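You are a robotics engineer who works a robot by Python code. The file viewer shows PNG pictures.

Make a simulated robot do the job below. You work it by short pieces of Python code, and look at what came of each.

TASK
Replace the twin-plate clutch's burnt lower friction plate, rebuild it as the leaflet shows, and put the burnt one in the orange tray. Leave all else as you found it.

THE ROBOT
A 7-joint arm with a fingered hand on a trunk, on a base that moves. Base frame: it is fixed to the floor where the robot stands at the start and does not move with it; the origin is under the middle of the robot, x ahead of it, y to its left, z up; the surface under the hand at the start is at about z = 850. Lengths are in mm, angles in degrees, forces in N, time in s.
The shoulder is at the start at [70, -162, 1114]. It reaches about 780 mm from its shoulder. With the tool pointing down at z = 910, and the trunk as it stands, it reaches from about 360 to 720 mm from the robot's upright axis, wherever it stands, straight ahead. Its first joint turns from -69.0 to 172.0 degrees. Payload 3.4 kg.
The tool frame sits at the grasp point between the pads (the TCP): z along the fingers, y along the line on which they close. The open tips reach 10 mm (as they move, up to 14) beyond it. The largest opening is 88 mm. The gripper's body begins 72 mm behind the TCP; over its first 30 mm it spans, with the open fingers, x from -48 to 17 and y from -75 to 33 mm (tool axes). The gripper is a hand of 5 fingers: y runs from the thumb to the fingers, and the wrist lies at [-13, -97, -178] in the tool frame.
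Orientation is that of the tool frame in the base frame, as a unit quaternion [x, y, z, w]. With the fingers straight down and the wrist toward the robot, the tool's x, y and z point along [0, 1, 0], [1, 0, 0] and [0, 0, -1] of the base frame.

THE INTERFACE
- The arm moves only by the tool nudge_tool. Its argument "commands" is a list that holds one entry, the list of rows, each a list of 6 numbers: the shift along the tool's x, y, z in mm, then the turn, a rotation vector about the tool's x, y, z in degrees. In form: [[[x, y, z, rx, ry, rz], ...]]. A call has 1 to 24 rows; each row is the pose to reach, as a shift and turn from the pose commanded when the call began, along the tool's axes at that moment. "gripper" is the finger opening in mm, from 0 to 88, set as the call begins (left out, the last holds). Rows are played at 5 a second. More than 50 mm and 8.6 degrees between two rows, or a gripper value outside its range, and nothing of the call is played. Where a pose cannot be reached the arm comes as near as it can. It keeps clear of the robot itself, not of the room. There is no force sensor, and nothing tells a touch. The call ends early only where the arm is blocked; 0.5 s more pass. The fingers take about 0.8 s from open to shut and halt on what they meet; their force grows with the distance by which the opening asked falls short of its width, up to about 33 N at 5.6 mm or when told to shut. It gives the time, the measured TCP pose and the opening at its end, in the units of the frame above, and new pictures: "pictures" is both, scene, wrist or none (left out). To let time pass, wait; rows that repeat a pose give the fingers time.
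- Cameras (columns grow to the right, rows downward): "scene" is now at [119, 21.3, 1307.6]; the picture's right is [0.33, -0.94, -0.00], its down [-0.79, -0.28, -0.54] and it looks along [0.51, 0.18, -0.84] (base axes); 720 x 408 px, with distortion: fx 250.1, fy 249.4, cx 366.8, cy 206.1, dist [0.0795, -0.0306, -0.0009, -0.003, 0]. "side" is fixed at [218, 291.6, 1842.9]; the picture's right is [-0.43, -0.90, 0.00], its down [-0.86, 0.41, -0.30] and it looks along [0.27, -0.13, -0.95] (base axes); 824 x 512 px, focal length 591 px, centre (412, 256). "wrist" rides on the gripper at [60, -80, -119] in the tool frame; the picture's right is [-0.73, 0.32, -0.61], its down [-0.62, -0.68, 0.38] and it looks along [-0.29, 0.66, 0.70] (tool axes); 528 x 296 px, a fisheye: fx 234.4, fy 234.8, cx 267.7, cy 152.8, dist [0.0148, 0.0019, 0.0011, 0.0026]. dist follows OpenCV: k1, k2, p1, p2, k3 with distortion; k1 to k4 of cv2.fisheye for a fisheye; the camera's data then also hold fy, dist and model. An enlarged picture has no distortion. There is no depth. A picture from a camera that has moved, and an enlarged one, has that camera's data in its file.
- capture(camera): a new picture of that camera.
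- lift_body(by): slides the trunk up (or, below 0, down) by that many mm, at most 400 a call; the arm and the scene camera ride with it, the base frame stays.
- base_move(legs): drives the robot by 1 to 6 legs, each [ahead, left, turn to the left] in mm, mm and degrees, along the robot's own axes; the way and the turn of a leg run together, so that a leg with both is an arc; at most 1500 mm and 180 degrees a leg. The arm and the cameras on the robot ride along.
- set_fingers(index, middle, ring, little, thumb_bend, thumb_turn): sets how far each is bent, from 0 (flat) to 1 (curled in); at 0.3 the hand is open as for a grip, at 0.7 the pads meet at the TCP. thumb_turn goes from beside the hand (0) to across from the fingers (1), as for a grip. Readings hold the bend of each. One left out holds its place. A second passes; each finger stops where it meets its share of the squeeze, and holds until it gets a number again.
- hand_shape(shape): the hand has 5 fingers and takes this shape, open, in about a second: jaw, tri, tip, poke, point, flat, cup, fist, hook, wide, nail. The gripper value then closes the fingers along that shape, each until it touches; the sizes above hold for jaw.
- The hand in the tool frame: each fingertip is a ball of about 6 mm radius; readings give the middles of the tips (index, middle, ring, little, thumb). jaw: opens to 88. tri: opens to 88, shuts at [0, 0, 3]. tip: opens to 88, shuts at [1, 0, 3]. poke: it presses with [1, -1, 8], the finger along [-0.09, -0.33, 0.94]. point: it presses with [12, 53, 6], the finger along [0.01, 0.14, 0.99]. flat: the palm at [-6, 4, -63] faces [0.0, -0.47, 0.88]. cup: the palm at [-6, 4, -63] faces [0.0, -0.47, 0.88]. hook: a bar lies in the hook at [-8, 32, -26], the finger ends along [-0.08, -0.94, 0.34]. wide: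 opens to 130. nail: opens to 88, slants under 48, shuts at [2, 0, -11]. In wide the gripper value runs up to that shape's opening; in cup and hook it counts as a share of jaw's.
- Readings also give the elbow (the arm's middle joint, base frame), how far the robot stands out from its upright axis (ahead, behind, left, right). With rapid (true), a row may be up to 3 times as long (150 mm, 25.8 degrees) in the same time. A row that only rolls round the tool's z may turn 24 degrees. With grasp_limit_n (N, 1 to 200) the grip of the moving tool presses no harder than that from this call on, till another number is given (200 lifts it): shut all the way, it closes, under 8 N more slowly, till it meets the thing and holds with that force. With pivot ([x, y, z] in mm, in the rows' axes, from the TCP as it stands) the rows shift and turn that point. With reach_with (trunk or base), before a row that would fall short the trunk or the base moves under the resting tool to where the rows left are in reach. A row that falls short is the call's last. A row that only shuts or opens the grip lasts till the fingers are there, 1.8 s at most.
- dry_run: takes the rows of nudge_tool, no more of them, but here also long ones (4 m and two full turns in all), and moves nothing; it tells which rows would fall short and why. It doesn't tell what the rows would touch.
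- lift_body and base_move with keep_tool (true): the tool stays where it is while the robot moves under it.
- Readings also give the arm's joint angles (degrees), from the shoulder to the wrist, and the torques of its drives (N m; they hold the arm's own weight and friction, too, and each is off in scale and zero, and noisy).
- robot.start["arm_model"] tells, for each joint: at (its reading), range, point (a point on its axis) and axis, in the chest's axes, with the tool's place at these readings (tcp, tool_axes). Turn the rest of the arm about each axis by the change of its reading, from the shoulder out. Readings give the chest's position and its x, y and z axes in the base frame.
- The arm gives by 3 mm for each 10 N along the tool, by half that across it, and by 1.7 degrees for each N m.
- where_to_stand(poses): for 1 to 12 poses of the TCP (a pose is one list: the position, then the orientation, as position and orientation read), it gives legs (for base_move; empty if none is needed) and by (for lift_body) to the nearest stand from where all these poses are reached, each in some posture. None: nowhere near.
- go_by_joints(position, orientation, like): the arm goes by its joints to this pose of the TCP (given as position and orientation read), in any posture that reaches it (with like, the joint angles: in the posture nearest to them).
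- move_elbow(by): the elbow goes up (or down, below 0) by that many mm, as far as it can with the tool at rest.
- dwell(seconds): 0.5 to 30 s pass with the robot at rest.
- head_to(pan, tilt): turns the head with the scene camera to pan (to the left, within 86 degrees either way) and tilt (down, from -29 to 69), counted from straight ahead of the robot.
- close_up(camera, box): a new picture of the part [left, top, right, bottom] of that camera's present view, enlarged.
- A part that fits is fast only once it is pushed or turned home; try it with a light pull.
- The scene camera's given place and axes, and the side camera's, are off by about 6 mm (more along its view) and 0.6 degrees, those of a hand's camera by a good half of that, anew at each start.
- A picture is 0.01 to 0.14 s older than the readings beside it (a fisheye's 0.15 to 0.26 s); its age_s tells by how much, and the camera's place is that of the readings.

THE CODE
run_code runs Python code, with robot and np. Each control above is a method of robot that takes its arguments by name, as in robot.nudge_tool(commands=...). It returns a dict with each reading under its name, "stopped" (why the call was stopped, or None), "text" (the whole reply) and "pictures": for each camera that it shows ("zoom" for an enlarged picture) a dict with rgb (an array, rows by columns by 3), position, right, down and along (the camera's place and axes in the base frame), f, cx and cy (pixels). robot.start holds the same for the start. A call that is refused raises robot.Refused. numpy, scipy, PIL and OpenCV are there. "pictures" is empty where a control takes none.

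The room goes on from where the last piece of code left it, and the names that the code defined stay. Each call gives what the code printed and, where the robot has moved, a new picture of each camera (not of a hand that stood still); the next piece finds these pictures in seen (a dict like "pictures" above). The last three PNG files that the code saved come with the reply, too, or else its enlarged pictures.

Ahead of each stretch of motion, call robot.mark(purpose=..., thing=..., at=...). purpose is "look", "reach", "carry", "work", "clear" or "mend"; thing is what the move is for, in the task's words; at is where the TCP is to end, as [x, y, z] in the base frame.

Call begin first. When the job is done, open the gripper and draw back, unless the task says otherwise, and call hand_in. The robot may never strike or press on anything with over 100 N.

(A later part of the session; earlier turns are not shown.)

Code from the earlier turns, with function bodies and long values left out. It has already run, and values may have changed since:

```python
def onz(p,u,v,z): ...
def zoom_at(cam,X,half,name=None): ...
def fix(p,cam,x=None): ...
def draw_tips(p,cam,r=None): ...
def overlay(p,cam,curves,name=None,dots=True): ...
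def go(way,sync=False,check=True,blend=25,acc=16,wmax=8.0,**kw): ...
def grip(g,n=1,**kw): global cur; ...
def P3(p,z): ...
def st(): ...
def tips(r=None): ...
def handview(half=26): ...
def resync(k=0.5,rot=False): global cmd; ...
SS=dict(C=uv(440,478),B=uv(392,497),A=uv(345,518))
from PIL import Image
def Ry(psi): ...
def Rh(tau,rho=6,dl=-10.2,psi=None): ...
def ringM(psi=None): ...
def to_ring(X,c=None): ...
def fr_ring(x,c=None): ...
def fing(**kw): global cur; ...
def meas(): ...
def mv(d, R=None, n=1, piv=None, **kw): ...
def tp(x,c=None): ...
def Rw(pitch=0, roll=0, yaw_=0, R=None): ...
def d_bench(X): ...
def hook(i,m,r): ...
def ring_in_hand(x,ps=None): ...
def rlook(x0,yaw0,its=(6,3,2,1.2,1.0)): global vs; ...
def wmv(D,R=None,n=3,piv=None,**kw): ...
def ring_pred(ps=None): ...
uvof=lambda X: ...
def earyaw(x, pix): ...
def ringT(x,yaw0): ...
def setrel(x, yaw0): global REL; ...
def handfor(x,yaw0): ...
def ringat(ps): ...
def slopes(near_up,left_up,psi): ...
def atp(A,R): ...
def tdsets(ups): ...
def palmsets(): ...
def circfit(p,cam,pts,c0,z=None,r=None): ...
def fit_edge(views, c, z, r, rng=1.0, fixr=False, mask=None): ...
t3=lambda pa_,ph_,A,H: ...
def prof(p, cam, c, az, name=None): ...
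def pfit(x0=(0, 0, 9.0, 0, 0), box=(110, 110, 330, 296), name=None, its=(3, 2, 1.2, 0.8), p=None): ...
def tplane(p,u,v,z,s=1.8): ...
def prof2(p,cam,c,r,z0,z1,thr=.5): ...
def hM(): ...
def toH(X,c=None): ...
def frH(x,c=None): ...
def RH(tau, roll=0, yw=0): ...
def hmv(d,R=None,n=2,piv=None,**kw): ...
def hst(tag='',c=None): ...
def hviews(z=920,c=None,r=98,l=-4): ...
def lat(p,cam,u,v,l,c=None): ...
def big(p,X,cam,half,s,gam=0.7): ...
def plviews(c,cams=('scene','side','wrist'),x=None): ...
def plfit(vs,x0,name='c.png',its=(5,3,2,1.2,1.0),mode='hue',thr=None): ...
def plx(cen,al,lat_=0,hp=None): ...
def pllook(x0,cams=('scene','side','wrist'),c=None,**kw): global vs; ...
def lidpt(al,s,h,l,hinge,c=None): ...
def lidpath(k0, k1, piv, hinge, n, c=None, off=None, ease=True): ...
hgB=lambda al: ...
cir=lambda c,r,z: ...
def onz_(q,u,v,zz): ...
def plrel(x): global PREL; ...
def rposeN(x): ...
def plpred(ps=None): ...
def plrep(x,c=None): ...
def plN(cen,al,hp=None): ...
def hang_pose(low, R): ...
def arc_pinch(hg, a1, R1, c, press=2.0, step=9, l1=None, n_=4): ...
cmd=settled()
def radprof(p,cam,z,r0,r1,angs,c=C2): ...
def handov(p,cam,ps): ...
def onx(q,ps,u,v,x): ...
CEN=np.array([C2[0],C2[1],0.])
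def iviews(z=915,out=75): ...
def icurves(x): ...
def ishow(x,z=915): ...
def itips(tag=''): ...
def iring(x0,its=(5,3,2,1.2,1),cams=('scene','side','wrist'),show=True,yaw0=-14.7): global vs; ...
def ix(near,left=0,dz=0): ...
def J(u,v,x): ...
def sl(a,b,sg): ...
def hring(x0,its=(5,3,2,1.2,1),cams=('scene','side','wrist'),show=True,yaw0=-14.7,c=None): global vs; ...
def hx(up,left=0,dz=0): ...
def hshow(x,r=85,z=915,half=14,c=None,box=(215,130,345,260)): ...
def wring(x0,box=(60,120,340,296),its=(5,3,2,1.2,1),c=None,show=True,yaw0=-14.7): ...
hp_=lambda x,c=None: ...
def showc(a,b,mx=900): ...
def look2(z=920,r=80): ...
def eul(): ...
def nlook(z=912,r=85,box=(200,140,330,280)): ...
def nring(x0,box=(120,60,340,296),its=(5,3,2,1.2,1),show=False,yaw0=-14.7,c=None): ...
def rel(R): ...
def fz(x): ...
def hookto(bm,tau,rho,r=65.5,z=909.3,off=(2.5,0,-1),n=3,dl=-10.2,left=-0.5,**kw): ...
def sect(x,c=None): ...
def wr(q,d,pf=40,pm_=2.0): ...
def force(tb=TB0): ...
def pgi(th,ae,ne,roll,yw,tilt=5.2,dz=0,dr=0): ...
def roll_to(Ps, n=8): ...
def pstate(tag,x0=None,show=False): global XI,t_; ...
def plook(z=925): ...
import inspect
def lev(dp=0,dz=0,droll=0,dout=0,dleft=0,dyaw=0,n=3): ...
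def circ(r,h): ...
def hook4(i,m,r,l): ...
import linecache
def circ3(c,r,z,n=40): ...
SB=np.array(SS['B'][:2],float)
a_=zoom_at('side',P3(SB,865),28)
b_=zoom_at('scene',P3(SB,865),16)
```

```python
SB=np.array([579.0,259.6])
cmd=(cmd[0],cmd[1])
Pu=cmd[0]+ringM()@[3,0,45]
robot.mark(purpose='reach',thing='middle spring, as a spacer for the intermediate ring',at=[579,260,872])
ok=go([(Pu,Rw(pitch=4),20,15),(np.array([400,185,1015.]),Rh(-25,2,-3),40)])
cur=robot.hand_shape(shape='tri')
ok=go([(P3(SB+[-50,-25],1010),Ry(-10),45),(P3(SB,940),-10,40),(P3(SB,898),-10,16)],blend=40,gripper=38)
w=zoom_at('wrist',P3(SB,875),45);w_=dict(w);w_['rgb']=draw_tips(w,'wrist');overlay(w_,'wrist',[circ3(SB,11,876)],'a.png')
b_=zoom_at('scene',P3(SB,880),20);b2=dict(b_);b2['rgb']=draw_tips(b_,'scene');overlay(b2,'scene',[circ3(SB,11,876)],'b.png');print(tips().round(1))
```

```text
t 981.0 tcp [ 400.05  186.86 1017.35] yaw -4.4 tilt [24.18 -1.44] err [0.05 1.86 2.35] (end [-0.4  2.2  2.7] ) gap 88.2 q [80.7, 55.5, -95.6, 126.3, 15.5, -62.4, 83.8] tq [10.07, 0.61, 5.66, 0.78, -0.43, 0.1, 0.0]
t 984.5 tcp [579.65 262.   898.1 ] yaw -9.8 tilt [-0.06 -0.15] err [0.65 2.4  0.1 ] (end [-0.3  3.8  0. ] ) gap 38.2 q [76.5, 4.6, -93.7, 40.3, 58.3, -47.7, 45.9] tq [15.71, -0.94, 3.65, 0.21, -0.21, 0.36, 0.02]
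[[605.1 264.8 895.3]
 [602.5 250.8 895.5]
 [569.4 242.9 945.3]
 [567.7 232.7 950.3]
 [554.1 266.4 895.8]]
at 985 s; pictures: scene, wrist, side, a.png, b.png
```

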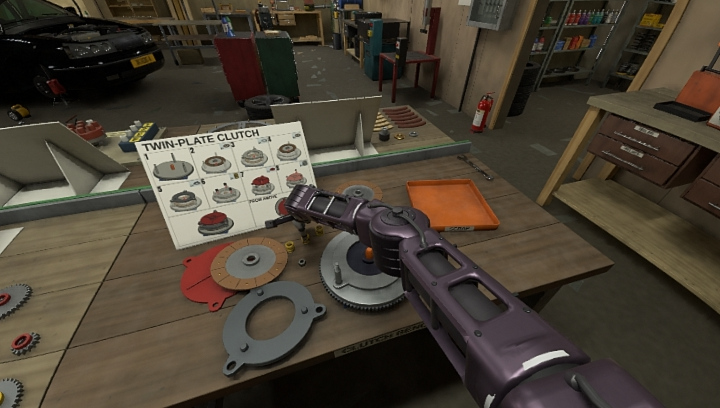

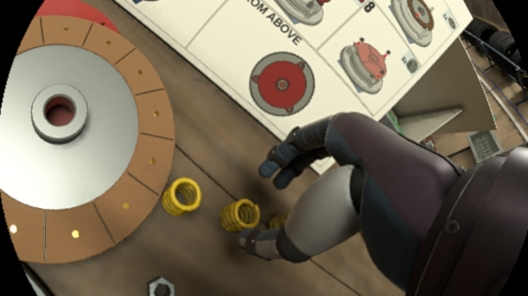

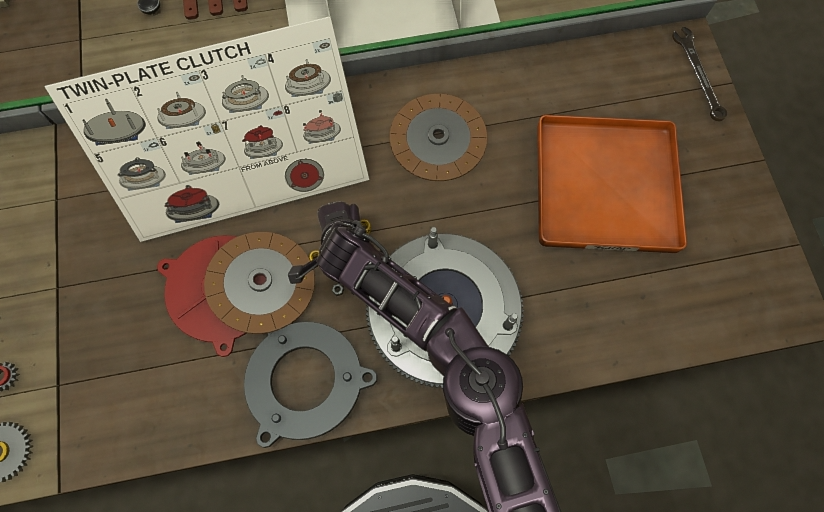

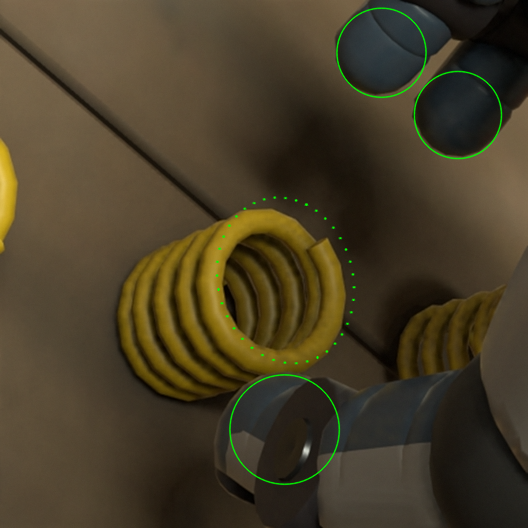

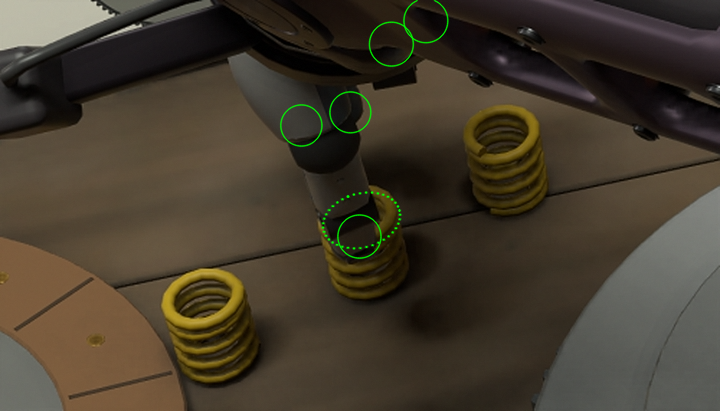

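```python
resync(0.7)
go([(P3(SB+[0,0],871.7),-10,8)])
grip(16,1,grasp_limit_n=5)
SR=fr_ring([82,0,0])
robot.mark(purpose='carry',thing='middle spring: stand it on the intermediate ring as a spacer',at=P3(SR,933).round(0).tolist())
go([(P3(SB,900),-10,12),(P3(SB+[-25,-5],1025),-10,35),(P3(SR+[25,5,0],1025),-8,45),(P3(SR,975),-8,30),(P3(SR,942),-8,10)],blend=35)
w=handview(45);Image.fromarray(draw_tips(w,'wrist')).save('a.png')
b_=zoom_at('scene',P3(SR,925),20);b2=dict(b_);b2['rgb']=draw_tips(b_,'scene');overlay(b2,'scene',[circ3(SR,11,911.5),circ3(SR,11,920.8),circ3(CEN,95,911.5,300),circ3(CEN,60,911.5,200)],'b.png');print(to_ring(tips()).round(1))
```

```text
t 985.7 tcp [577.89 257.55 871.7 ] yaw -9.8 tilt [-0.09 -0.18] err [-1.11 -2.05 -0.  ] (end [-1.6 -0.8  1. ] ) gap 38.2 q [73.6, 3.1, -93.4, 35.6, 57.7, -44.4, 44.0] tq [15.19, -1.44, 3.42, -0.28, -0.2, 0.41, -0.03]
t 987.1 tcp [577.88 257.25 871.85] yaw -9.9 tilt [-0.07 -0.21] err [-1.12 -2.35  0.15] (end [-1.6 -1.1  1.1] ) gap 20.5 q [73.7, 3.1, -93.4, 35.6, 57.7, -44.4, 44.1] tq [15.38, -1.31, 3.44, 0.01, -0.1, 0.33, 0.01]
tips [[7.4, 14.5, 2.9], [-6.6, 15.2, 3.1], [-20.9, -5.8, -49.4], [-30.0, -6.5, -54.5], [0.4, -15.1, 2.1]]
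t 991.3 tcp [312.33 158.5  943.8 ] yaw -8.2 tilt [-0.1 -0.2] err [-0.62 -2.64  1.8 ] (end [-1.04 -1.44  1.6 ] ) gap 18.6 q [83.5, 61.3, -102.6, 128.5, 39.4, -64.9, 75.8] tq [8.74, -0.08, 5.67, 0.67, -0.32, 0.14, -0.04]
[[  67.7    4.6  940.9]
 [  67.1   -9.4  940.7]
 [  86.4  -23.9  997.8]
 [  88.4  -33.5 1001.9]
 [  97.3   -2.3  941.7]]
at 991 s; pictures: scene, wrist, side, a.png, b.png
```

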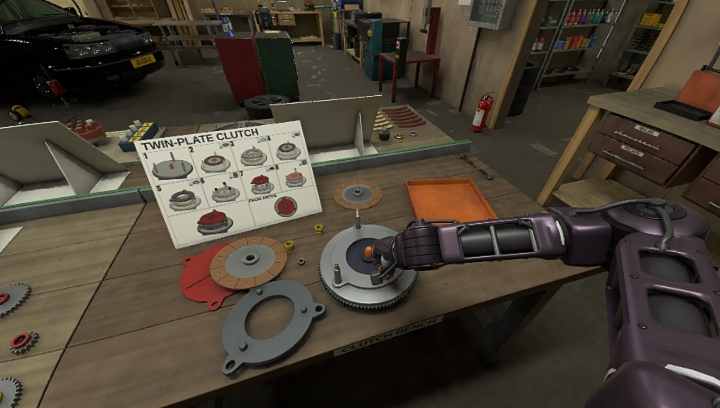

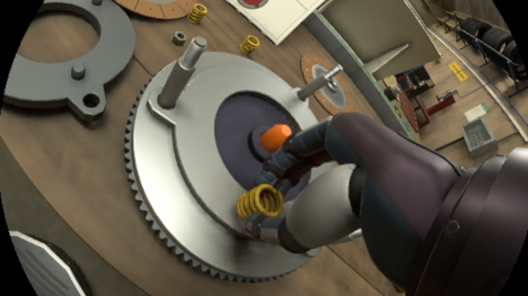

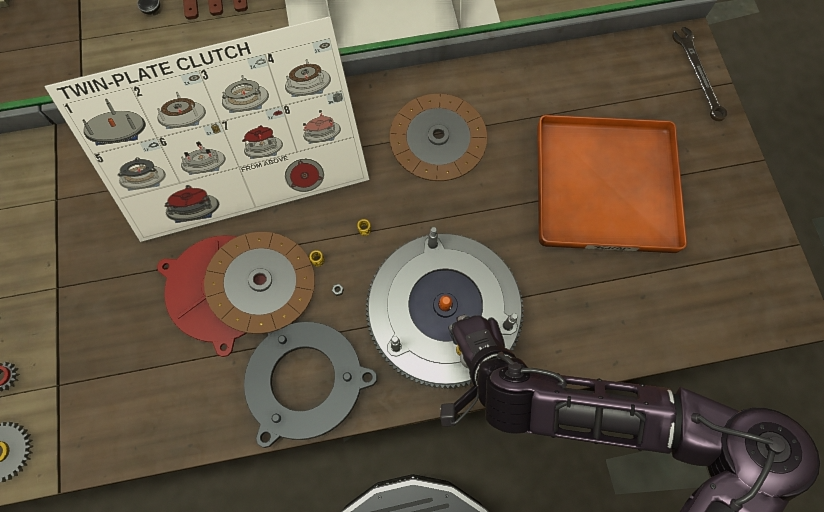

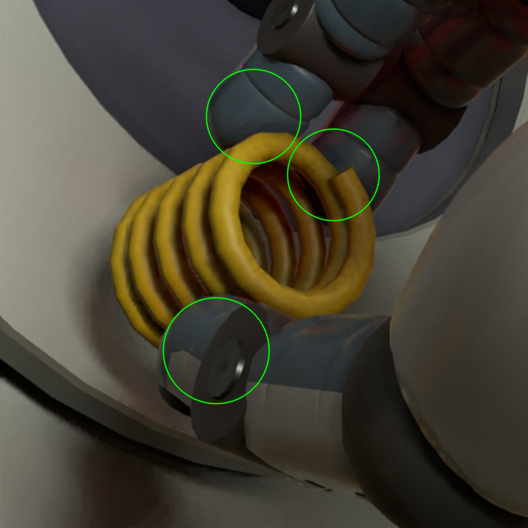

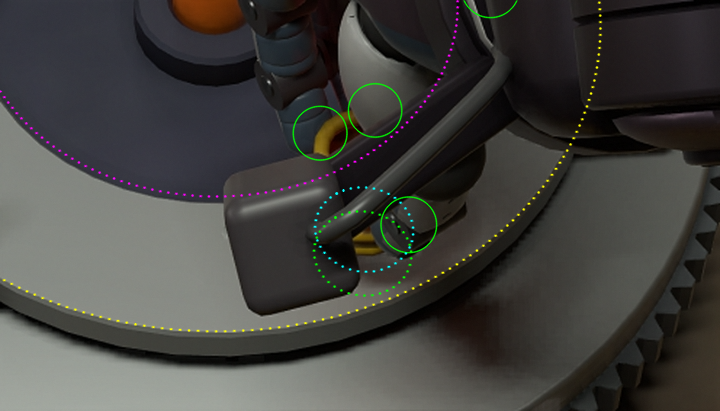

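```python
mv([0.7,2.2,-5],None,n=2);mv([0,0,-5.8],None,n=3);st()
robot.mark(purpose='clear',thing='middle spring',at=(cmd[0]+[6,0,24]).round(0).tolist())
grip(44,1)
mv([-3,0,24],Rh(-2,3,-6),n=4);st()
w=handview(60);Image.fromarray(draw_tips(w,'wrist')).save('a.png')
b_=zoom_at('scene',P3(SR,925),20);overlay(b_,'scene',[circ3(SR,11,911.5),circ3(SR,11,937),circ3(CEN,95,911.5,300),circ3(CEN,60,911.5,200)],'b.png')
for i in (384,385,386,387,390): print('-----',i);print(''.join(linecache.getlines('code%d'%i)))
```

```text
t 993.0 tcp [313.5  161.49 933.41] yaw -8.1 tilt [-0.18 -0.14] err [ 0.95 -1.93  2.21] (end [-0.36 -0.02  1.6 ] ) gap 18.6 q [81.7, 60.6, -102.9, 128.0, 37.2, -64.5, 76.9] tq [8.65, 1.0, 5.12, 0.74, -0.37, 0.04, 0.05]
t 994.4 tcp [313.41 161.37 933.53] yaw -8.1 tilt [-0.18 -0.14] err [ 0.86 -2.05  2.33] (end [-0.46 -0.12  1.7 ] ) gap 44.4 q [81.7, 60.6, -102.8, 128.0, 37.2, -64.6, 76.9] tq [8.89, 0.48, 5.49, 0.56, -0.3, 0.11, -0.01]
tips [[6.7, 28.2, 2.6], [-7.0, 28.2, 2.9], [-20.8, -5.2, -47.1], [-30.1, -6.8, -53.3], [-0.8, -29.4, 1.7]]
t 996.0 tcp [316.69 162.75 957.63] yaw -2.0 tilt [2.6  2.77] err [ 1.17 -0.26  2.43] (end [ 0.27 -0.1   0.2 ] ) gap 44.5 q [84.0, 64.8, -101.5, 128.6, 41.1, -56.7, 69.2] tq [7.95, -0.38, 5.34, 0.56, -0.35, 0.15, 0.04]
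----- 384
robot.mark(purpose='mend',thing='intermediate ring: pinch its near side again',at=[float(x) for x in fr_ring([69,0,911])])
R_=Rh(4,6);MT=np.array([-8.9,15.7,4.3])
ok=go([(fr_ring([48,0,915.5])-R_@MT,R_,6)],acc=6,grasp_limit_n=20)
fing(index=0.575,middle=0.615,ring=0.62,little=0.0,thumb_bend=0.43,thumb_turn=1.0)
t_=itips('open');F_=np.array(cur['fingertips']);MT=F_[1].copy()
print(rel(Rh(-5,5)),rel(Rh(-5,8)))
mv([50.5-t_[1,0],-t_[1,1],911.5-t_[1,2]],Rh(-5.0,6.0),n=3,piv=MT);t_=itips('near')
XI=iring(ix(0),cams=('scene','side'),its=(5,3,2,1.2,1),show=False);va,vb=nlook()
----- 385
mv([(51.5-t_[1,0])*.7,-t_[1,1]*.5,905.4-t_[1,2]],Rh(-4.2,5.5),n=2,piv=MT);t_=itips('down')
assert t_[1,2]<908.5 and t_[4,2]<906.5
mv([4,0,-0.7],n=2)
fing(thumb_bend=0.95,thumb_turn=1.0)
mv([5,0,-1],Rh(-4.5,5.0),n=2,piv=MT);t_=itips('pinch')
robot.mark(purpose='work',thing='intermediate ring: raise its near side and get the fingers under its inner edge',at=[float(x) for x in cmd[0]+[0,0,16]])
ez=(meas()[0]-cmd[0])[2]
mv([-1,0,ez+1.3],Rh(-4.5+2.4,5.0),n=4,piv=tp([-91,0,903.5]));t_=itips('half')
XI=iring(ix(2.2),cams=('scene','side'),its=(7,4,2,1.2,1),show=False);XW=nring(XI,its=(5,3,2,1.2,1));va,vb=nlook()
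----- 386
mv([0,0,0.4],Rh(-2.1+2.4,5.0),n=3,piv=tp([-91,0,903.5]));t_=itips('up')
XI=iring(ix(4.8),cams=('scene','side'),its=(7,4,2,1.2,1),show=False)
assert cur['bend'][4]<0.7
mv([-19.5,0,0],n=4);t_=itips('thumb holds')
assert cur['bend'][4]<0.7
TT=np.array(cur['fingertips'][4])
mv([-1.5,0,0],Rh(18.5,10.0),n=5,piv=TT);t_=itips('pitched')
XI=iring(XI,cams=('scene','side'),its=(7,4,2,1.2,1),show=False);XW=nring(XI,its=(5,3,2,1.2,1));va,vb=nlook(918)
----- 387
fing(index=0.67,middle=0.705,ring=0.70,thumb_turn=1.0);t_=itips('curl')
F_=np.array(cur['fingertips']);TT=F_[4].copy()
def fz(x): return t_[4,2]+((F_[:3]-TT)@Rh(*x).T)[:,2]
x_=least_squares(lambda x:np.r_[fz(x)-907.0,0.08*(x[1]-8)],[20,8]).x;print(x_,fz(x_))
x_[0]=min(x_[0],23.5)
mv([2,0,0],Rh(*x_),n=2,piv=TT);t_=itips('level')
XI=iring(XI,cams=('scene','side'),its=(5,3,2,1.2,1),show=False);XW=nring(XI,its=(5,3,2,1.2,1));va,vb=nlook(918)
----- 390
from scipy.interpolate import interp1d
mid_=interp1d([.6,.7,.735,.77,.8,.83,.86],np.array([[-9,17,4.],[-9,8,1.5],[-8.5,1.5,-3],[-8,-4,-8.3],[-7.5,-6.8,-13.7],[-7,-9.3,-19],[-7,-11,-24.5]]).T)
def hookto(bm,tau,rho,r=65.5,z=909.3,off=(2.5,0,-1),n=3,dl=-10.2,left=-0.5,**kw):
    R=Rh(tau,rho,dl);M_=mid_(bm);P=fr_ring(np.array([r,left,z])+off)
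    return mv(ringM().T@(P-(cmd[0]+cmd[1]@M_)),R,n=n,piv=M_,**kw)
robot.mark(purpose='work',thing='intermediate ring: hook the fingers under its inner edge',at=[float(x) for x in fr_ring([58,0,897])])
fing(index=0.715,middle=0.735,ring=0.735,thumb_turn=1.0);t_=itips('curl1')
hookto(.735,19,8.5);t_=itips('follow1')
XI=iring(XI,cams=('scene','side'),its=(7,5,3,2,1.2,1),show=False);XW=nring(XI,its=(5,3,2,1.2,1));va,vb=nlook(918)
at 996 s; pictures: scene, wrist, side, a.png, b.png
```

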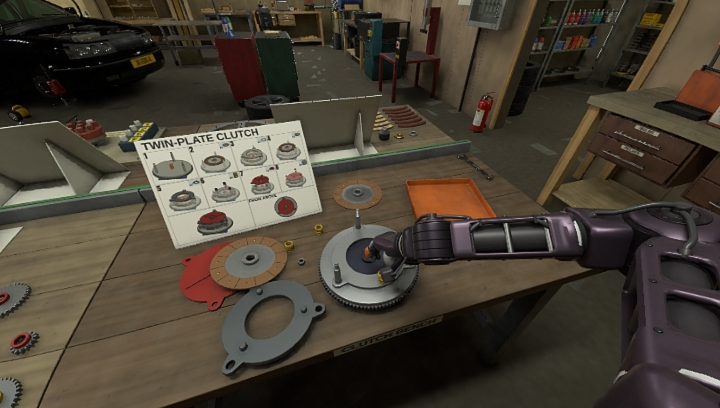

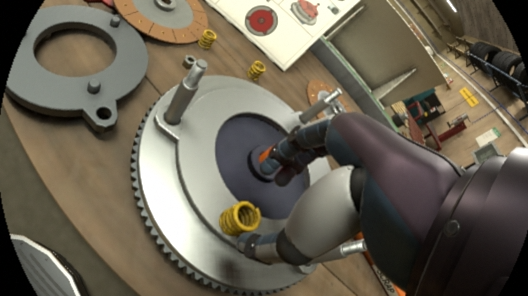

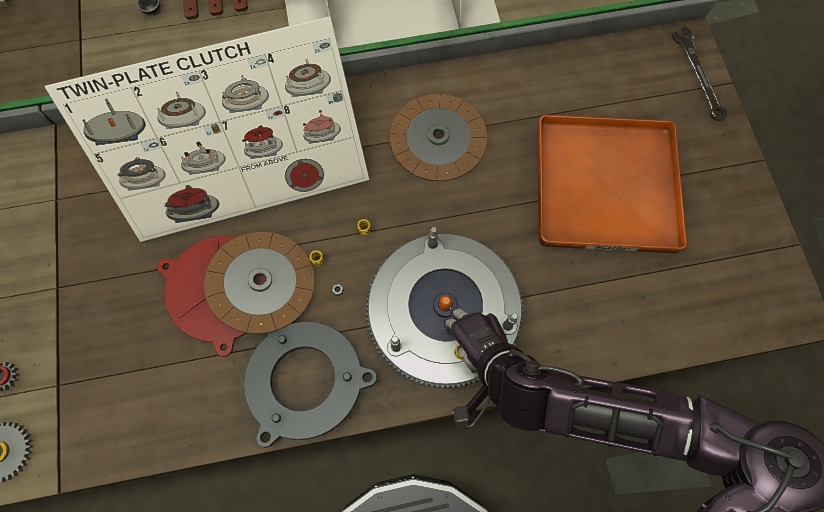

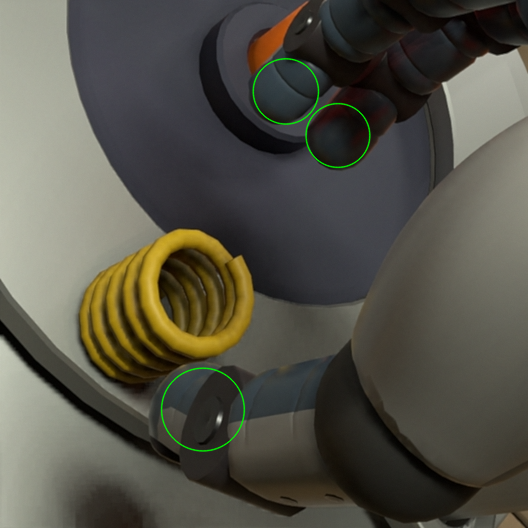

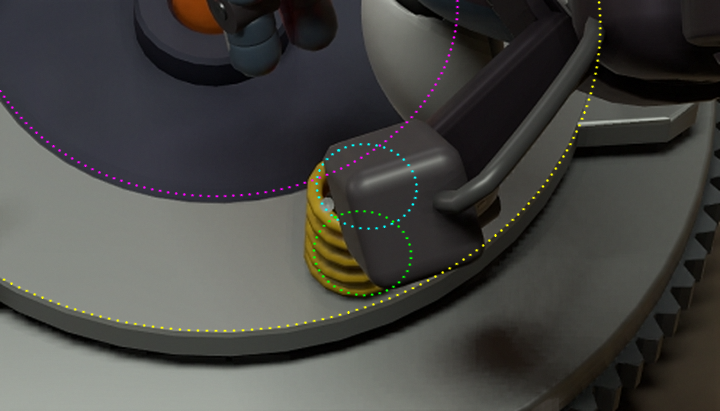

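```python
robot.mark(purpose='reach',thing='intermediate ring',at=fr_ring([69,0,909]).round(0).tolist())
fing(index=0.575,middle=0.615,ring=0.62,little=0.0,thumb_bend=0.43,thumb_turn=1.0)
F_=np.array(cur['fingertips']);MT=F_[1].copy();print(F_)
R_=Rh(-5,6);e0=np.array([1.0,0,2.0])
ok=go([(fr_ring([53.5,0,945])-e0-R_@MT,R_,12,4),(fr_ring([53,0,922])-e0-R_@MT,R_,9,3),(fr_ring([51,0,911.5])-e0-R_@MT,R_,6)],acc=6,grasp_limit_n=20)
t_=itips('near');MT=np.array(cur['fingertips'][1])
XI=iring(ix(0),cams=('scene','side'),its=(5,3,2,1.2,1),show=False);va,vb=nlook()
```

```text
997.3 bend [0.57, 0.56, 0.91, 0.92, 0.44, 0.99] tips [[5.1, 20.0, 3.3], [-9.6, 21.4, 4.4], [-21.9, -5.9, -40.6], [-0.1, -36.9, 2.9]] None
[[  5.1  20.    3.3]
 [ -9.6  21.4   4.4]
 [-21.9  -5.9 -40.6]
 [-31.2  -7.  -46.8]
 [ -0.1 -36.9   2.9]]
t 999.5 tcp [319.49 163.42 914.79] yaw 2.3 tilt [5.87 4.99] err [-0.99 -1.74  2.32] (end [-0.48 -1.56  1.64] ) gap 42.0 q [75.5, 65.2, -102.0, 124.2, 30.4, -45.4, 69.8] tq [7.64, 0.58, 5.15, 0.92, -0.25, 0.17, 0.01]
near t 999.5 tau/rho/dl [ -5.1   5.8 -10.3] err [ 0.5 -1.7  2. ] bend [0.57, 0.61, 0.74, 0.53, 0.47, 0.99] tq [7.64, 0.58, 5.15, 0.92, -0.25, 0.17, 0.01]
   tips [[56.7, 12.2, 913.7], [57.9, -2.1, 912.8], [67.4, -19.2, 925.7], [112.3, -2.9, 908.5]] tool [[5.1, 20.0, 3.3], [-8.7, 16.2, 2.6], [-22.6, 5.2, -12.7], [0.3, -37.6, 2.0]]
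 ring c [  0.7   0.4 902.2] near up 0.3 left up -0.2 760 0.14 tips r,h [[57.3, 11.2], [57.3, 10.3], [69.7, 23.0], [111.7, 5.6]]
at 999 s; pictures: scene, wrist, side, a.png, b.png
```

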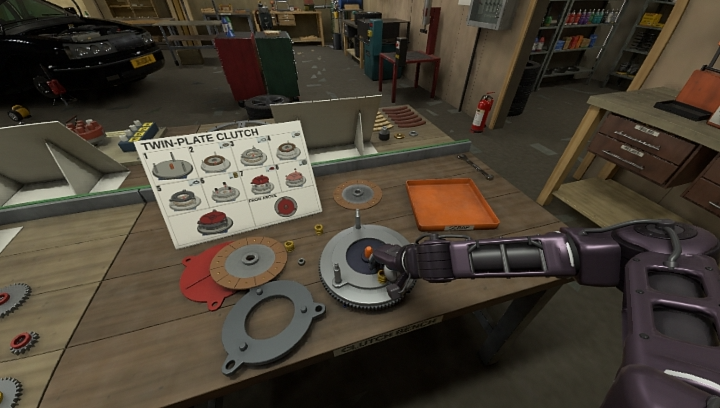

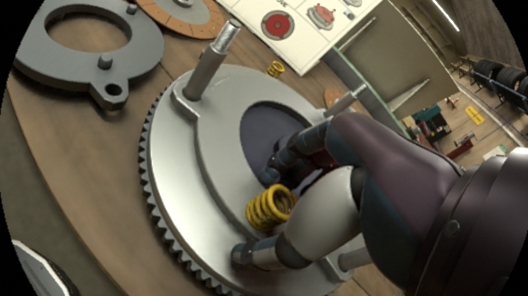

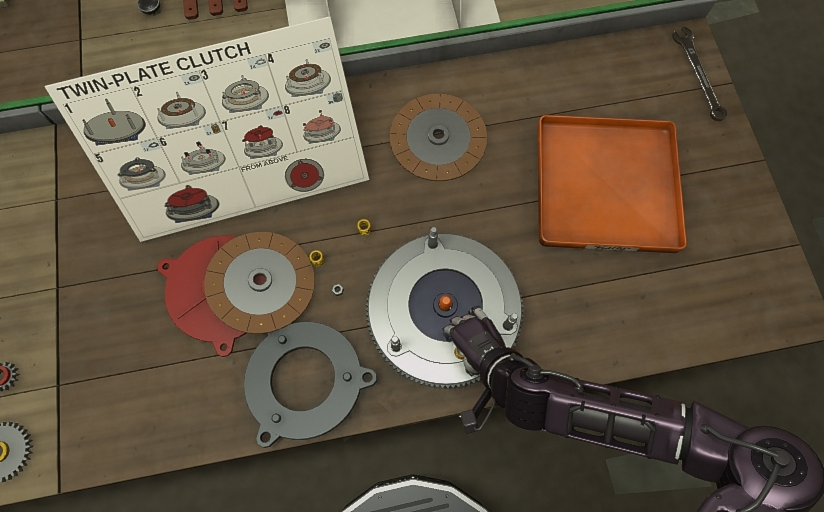

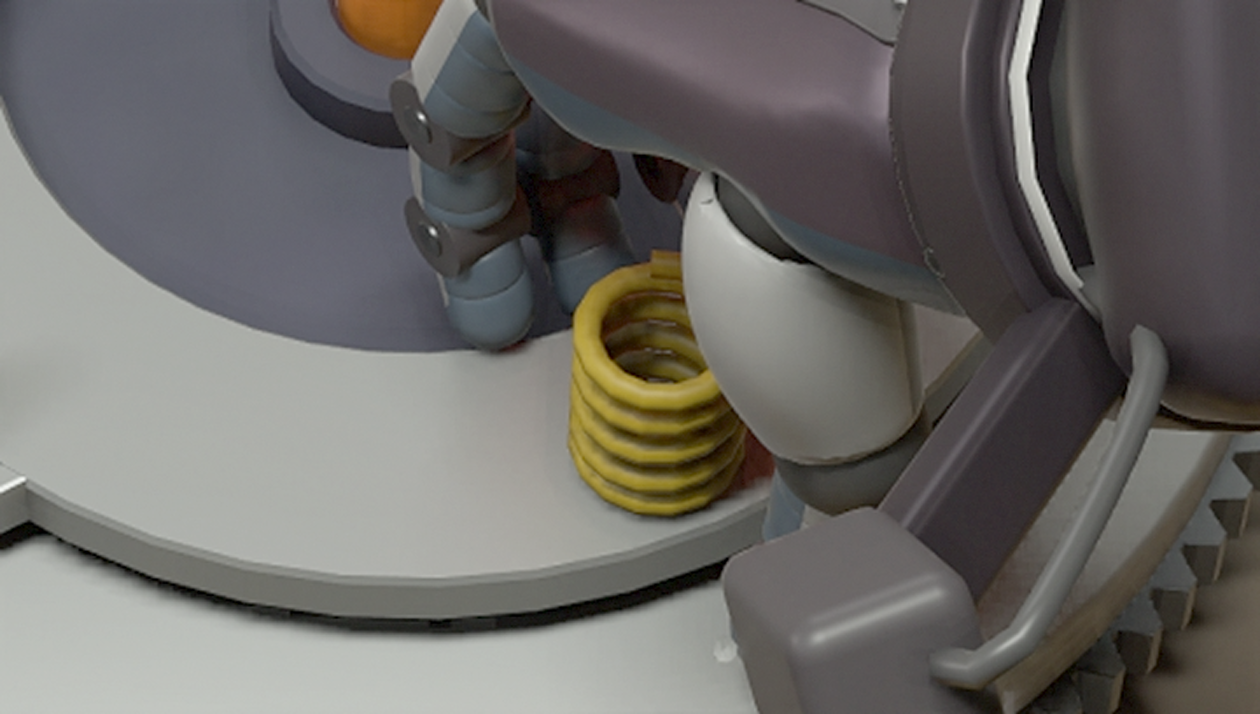

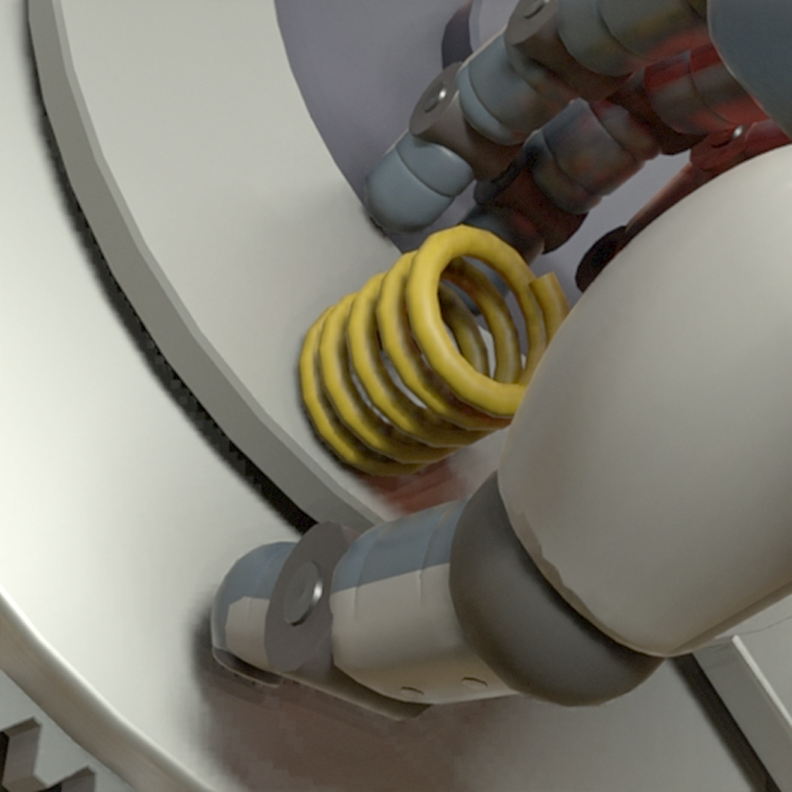

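```python
mv([-6.5,1.5,0],None,n=2)
fing(index=0.575,middle=0.615,ring=0.62,little=0.0,thumb_bend=0.43,thumb_turn=1.0)
t_=itips('near');MT=np.array(cur['fingertips'][1]);va,vb=nlook()
```

```text
1001.8 bend [0.57, 0.6, 0.62, 0.1, 0.44, 0.99] tips [[5.1, 20.0, 3.3], [-10.0, 16.4, 4.1], [-23.5, 14.7, 0.8], [0.3, -37.6, 2.0]] None
near t 1001.8 tau/rho/dl [ -5.1   5.8 -10.3] err [ 0.2 -1.3  2.6] bend [0.57, 0.6, 0.62, 0.1, 0.44, 0.99] tq [8.79, 1.07, 5.55, 0.81, -0.24, 0.22, -0.01]
   tips [[49.9, 14.1, 914.4], [50.5, -1.3, 911.9], [50.0, -15.1, 913.9], [105.5, -1.0, 909.2]] tool [[5.1, 20.0, 3.3], [-10.0, 16.4, 4.1], [-23.5, 14.7, 0.8], [0.3, -37.6, 2.0]]
at 1002 s; pictures: scene, wrist, side, a.png, b.png
```

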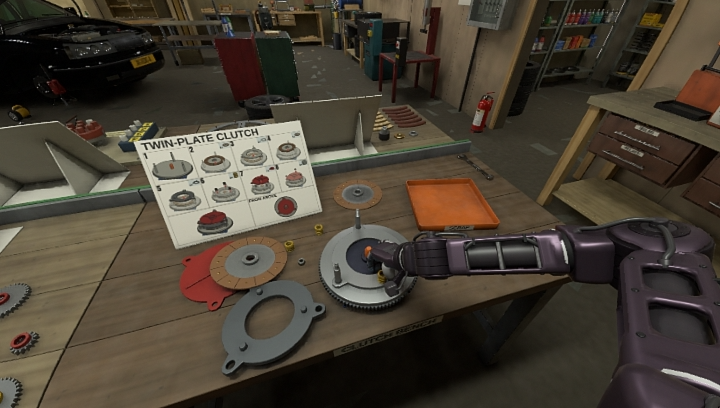

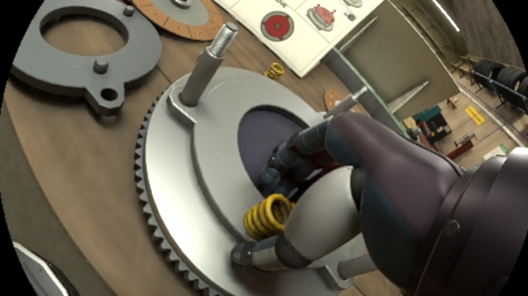

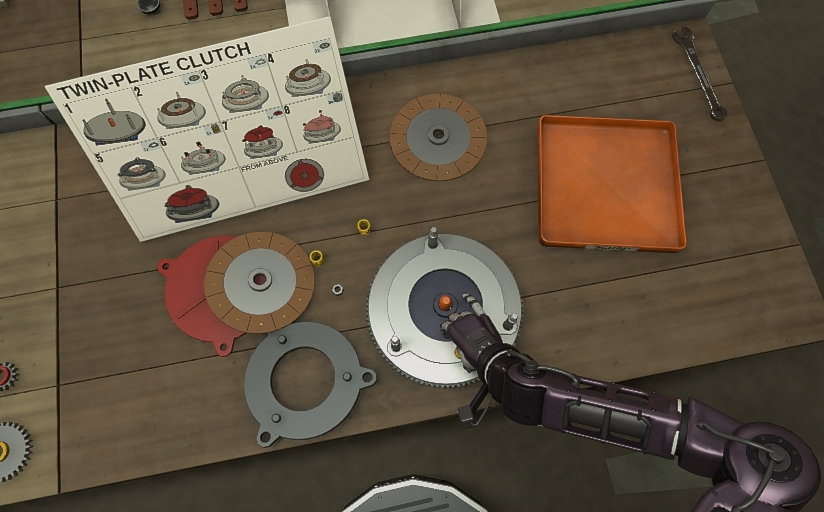

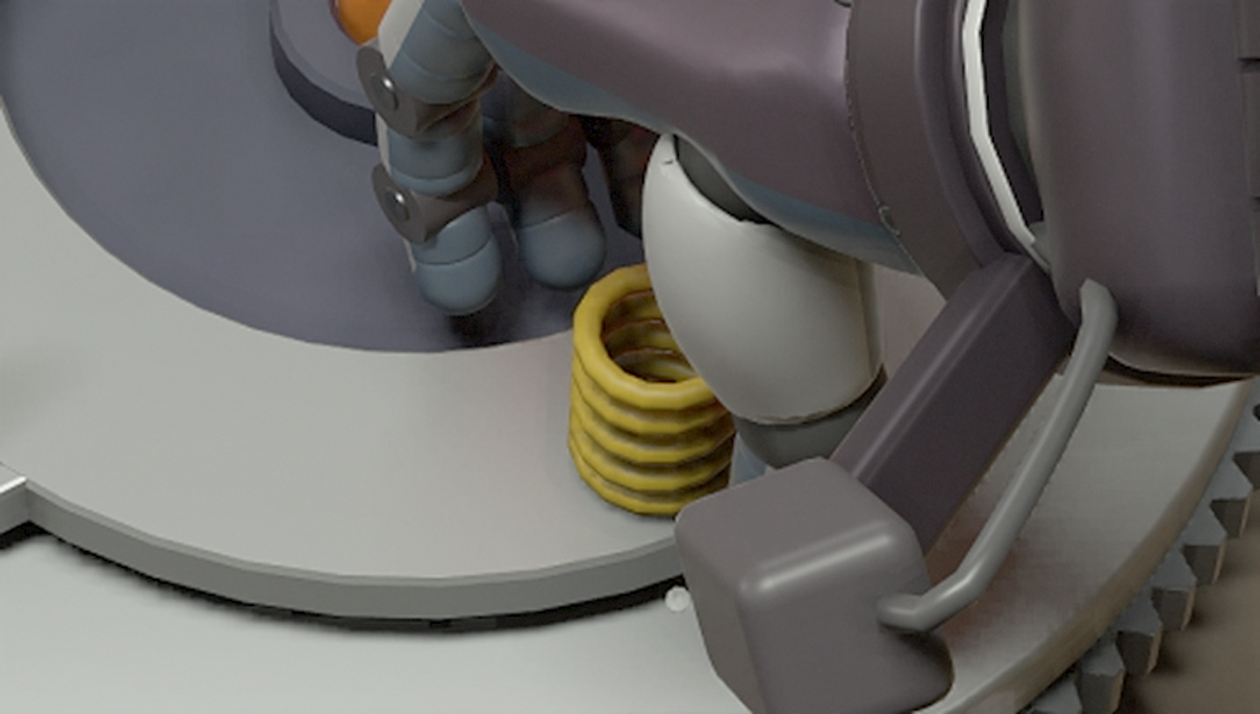

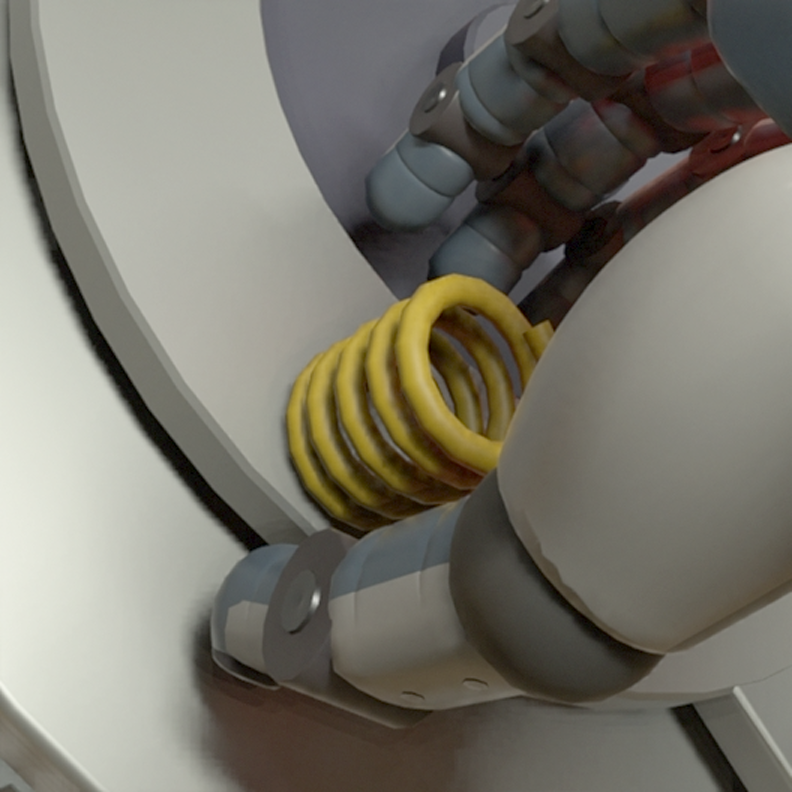

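```python
mv([(51.5-t_[1,0])*.7,-t_[1,1]*.5,905.4-t_[1,2]],Rh(-4.2,5.5),n=2,piv=MT);t_=itips('down')
assert t_[1,2]<908.5 and t_[4,2]<906.5
mv([4,0,-0.7],n=2)
fing(little=0.0,thumb_bend=0.95,thumb_turn=1.0)
mv([5,0,-1],Rh(-4.5,5.0),n=2,piv=MT);t_=itips('pinch')
robot.mark(purpose='work',thing='intermediate ring: raise its near side and get the fingers under its inner edge',at=[float(x) for x in cmd[0]+[0,0,16]])
ez=(meas()[0]-cmd[0])[2];print(ez)
mv([-1,0,ez+1.3],Rh(-4.5+2.4,5.0),n=4,piv=tp([-91,0,903.5]));t_=itips('half')
XI=iring(ix(2.2),cams=('scene','side'),its=(7,4,2,1.2,1),show=False);XW=nring(XI,its=(5,3,2,1.2,1));va,vb=nlook()
```

```text
down t 1002.5 tau/rho/dl [ -4.5   5.6 -10.3] err [-0.2 -0.4  2.4] bend [0.57, 0.61, 0.62, 0.01, 0.44, 0.99] tq [6.92, 0.53, 4.47, 0.89, 0.03, 0.12, 0.05]
   tips [[50.1, 15.7, 907.6], [50.4, 0.0, 906.2], [50.2, -13.5, 907.3], [105.7, 0.6, 903.1]] tool [[5.1, 20.0, 3.3], [-10.3, 16.8, 3.2], [-23.5, 14.7, 0.8], [0.3, -37.6, 2.0]]
1004.5 bend [0.56, 0.59, 0.61, 0.0, 0.56, 1.0] tips [[5.1, 22.4, 3.4], [-8.2, 17.8, 2.6], [-23.2, 15.4, 0.4], [-1.1, -23.2, 3.0]] None
pinch t 1005.4 tau/rho/dl [ -5.    4.9 -10.2] err [-1.3 -1.   3.1] bend [0.54, 0.57, 0.59, 0.0, 0.57, 1.0] tq [4.23, 1.58, 1.93, 1.04, 0.69, -0.05, -0.1]
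   tips [[54.1, 16.1, 906.7], [55.9, 1.2, 906.3], [55.0, -13.4, 906.6], [97.5, 2.8, 903.3]] tool [[5.4, 24.1, 3.4], [-8.9, 19.7, 2.4], [-23.3, 18.0, 1.0], [0.1, -21.1, 1.9]]
3.068413332070463
half t 1006.8 tau/rho/dl [ -2.1   5.1 -10.3] err [ 0.6 -1.6 -0.1] bend [0.54, 0.58, 0.59, 0.0, 0.56, 1.0] tq [11.59, 1.99, 7.76, 0.73, -0.68, 0.42, -0.05]
   tips [[55.6, 15.2, 913.8], [57.5, 0.3, 913.3], [56.1, -14.7, 914.4], [98.5, 1.3, 913.0]] tool [[5.2, 23.3, 3.5], [-9.1, 18.7, 2.6], [-24.0, 17.5, 0.2], [-0.7, -21.4, 1.5]]
 ring c [  0.3   0.1 905.8] near up 2.6 left up -0.6 765 0.17 tips r,h [[57.6, 5.6], [57.5, 4.9], [58.1, 5.9], [98.4, 2.8]]
 wrist: c [  5.5  -2.1 908.2] near up 3.7 left up -0.3 259 0.16 tips r,h [[52.5, 2.3], [51.7, 1.6], [52.0, 2.8], [92.6, -1.3]]
at 1007 s; pictures: scene, wrist, side, a.png, b.png
```

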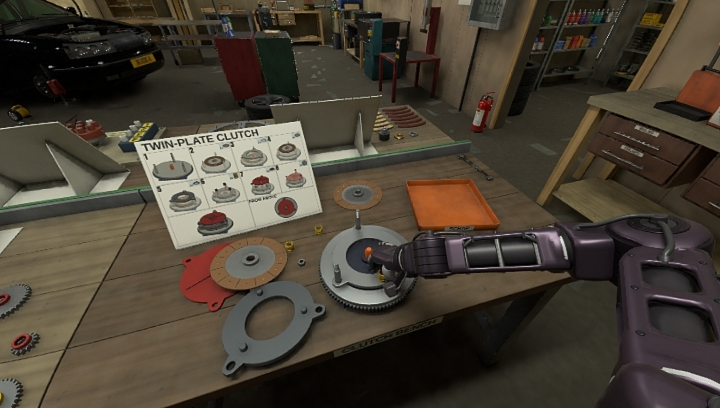

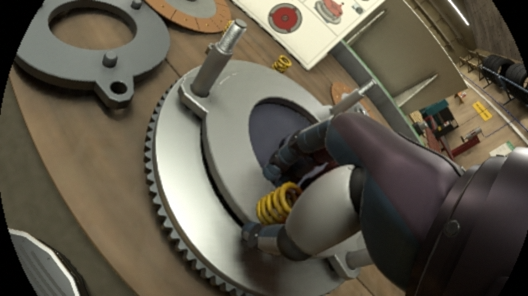

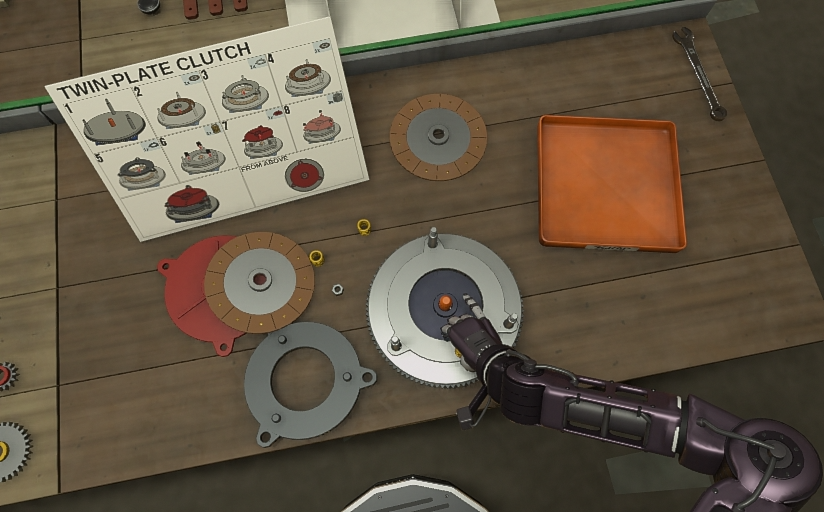

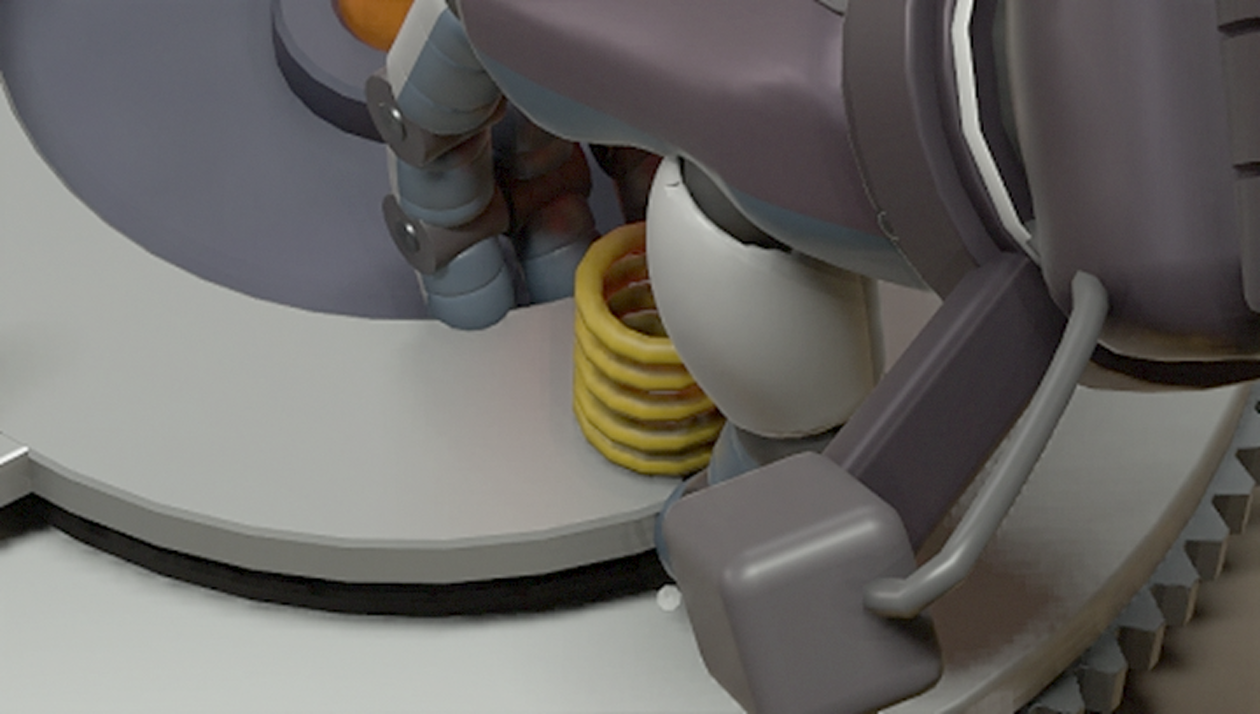

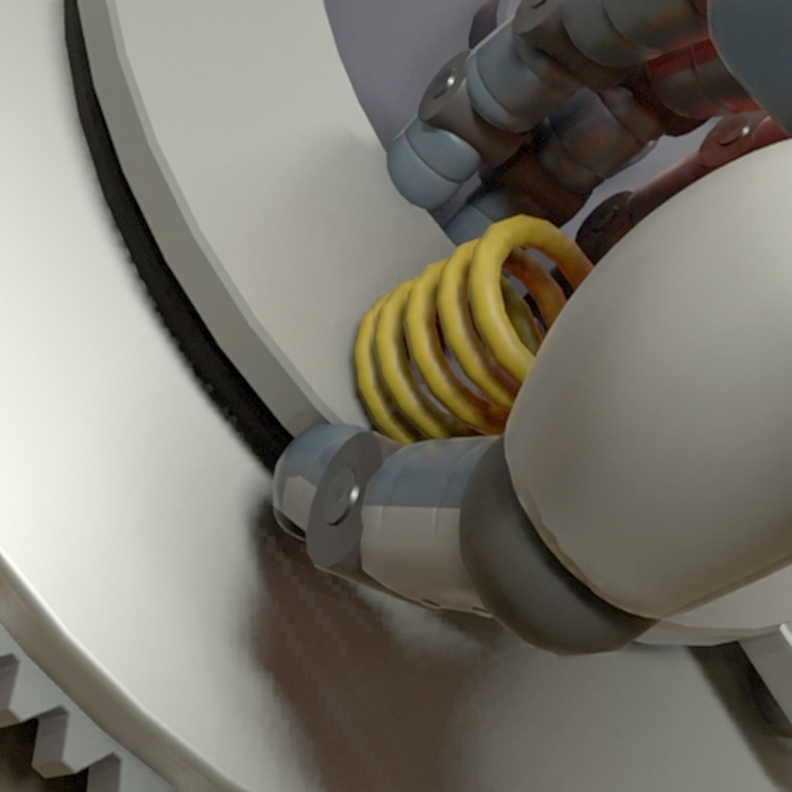

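```python
mv([0,0,0.2],Rh(-2.1+2.3,5.0),n=3,piv=tp([-91,0,903.5]));t_=itips('up')
XI=iring(ix(4.8),cams=('scene','side'),its=(7,4,2,1.2,1),show=False)
assert cur['bend'][4]<0.7
mv([-19.5,0,0],n=4);t_=itips('thumb holds')
assert cur['bend'][4]<0.74
TT=np.array(cur['fingertips'][4])
mv([-1.5,0,0],Rh(18.5,10.0),n=5,piv=TT);t_=itips('pitched')
XI=iring(XI,cams=('scene','side'),its=(7,4,2,1.2,1),show=False);va,vb=nlook(918)
```

```text
up t 1007.7 tau/rho/dl [  0.2   5.  -10.1] err [ 0.7 -1.4 -2. ] bend [0.55, 0.58, 0.6, 0.0, 0.56, 1.0] tq [12.11, 1.79, 7.67, 0.27, -0.62, 0.34, -0.07]
   tips [[55.1, 15.3, 917.9], [57.1, 0.4, 917.5], [54.9, -14.5, 918.9], [98.1, 1.5, 918.9]] tool [[5.2, 23.3, 3.5], [-9.1, 18.7, 2.6], [-23.9, 18.3, -0.1], [-0.7, -21.4, 1.5]]
 ring c [  0.6   0.2 909.3] near up 4.0 left up -0.1 773 0.17 tips r,h [[57.0, 4.8], [57.0, 4.2], [56.8, 5.8], [97.9, 2.7]]
thumb holds t 1009.0 tau/rho/dl [  0.4   4.9 -10.1] err [ 9.4  0.1 -0.4] bend [0.64, 0.65, 0.62, 0.0, 0.54, 1.0] tq [16.79, -0.14, 12.17, -4.55, -3.13, 0.98, -0.07]
   tips [[51.9, 15.7, 920.8], [52.4, 0.3, 920.2], [47.8, -12.5, 919.1], [96.3, 1.9, 919.3]] tool [[5.6, 15.6, 2.1], [-9.5, 12.5, 1.4], [-22.9, 14.8, 1.4], [-0.3, -30.5, 2.7]]
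pitched t 1010.5 tau/rho/dl [18.2  9.7 -9.9] err [9.4 0.9 1.5] bend [0.64, 0.66, 0.63, 0.0, 0.52, 1.0] tq [17.22, -0.44, 11.58, -5.4, -2.54, 2.87, 0.01]
   tips [[53.1, 15.5, 910.3], [52.8, 1.0, 908.2], [47.7, -12.6, 906.3], [95.6, 3.0, 920.4]] tool [[5.1, 14.1, 2.0], [-9.5, 12.5, 1.4], [-23.7, 15.6, -0.7], [-0.2, -31.0, 3.5]]
 ring c [  0.2   0.7 909.4] near up 4.2 left up -0.4 823 0.16 tips r,h [[54.9, -2.9], [52.4, -5.0], [49.0, -6.7], [96.0, 4.0]]
at 1011 s; pictures: scene, wrist, side, a.png, b.png
```

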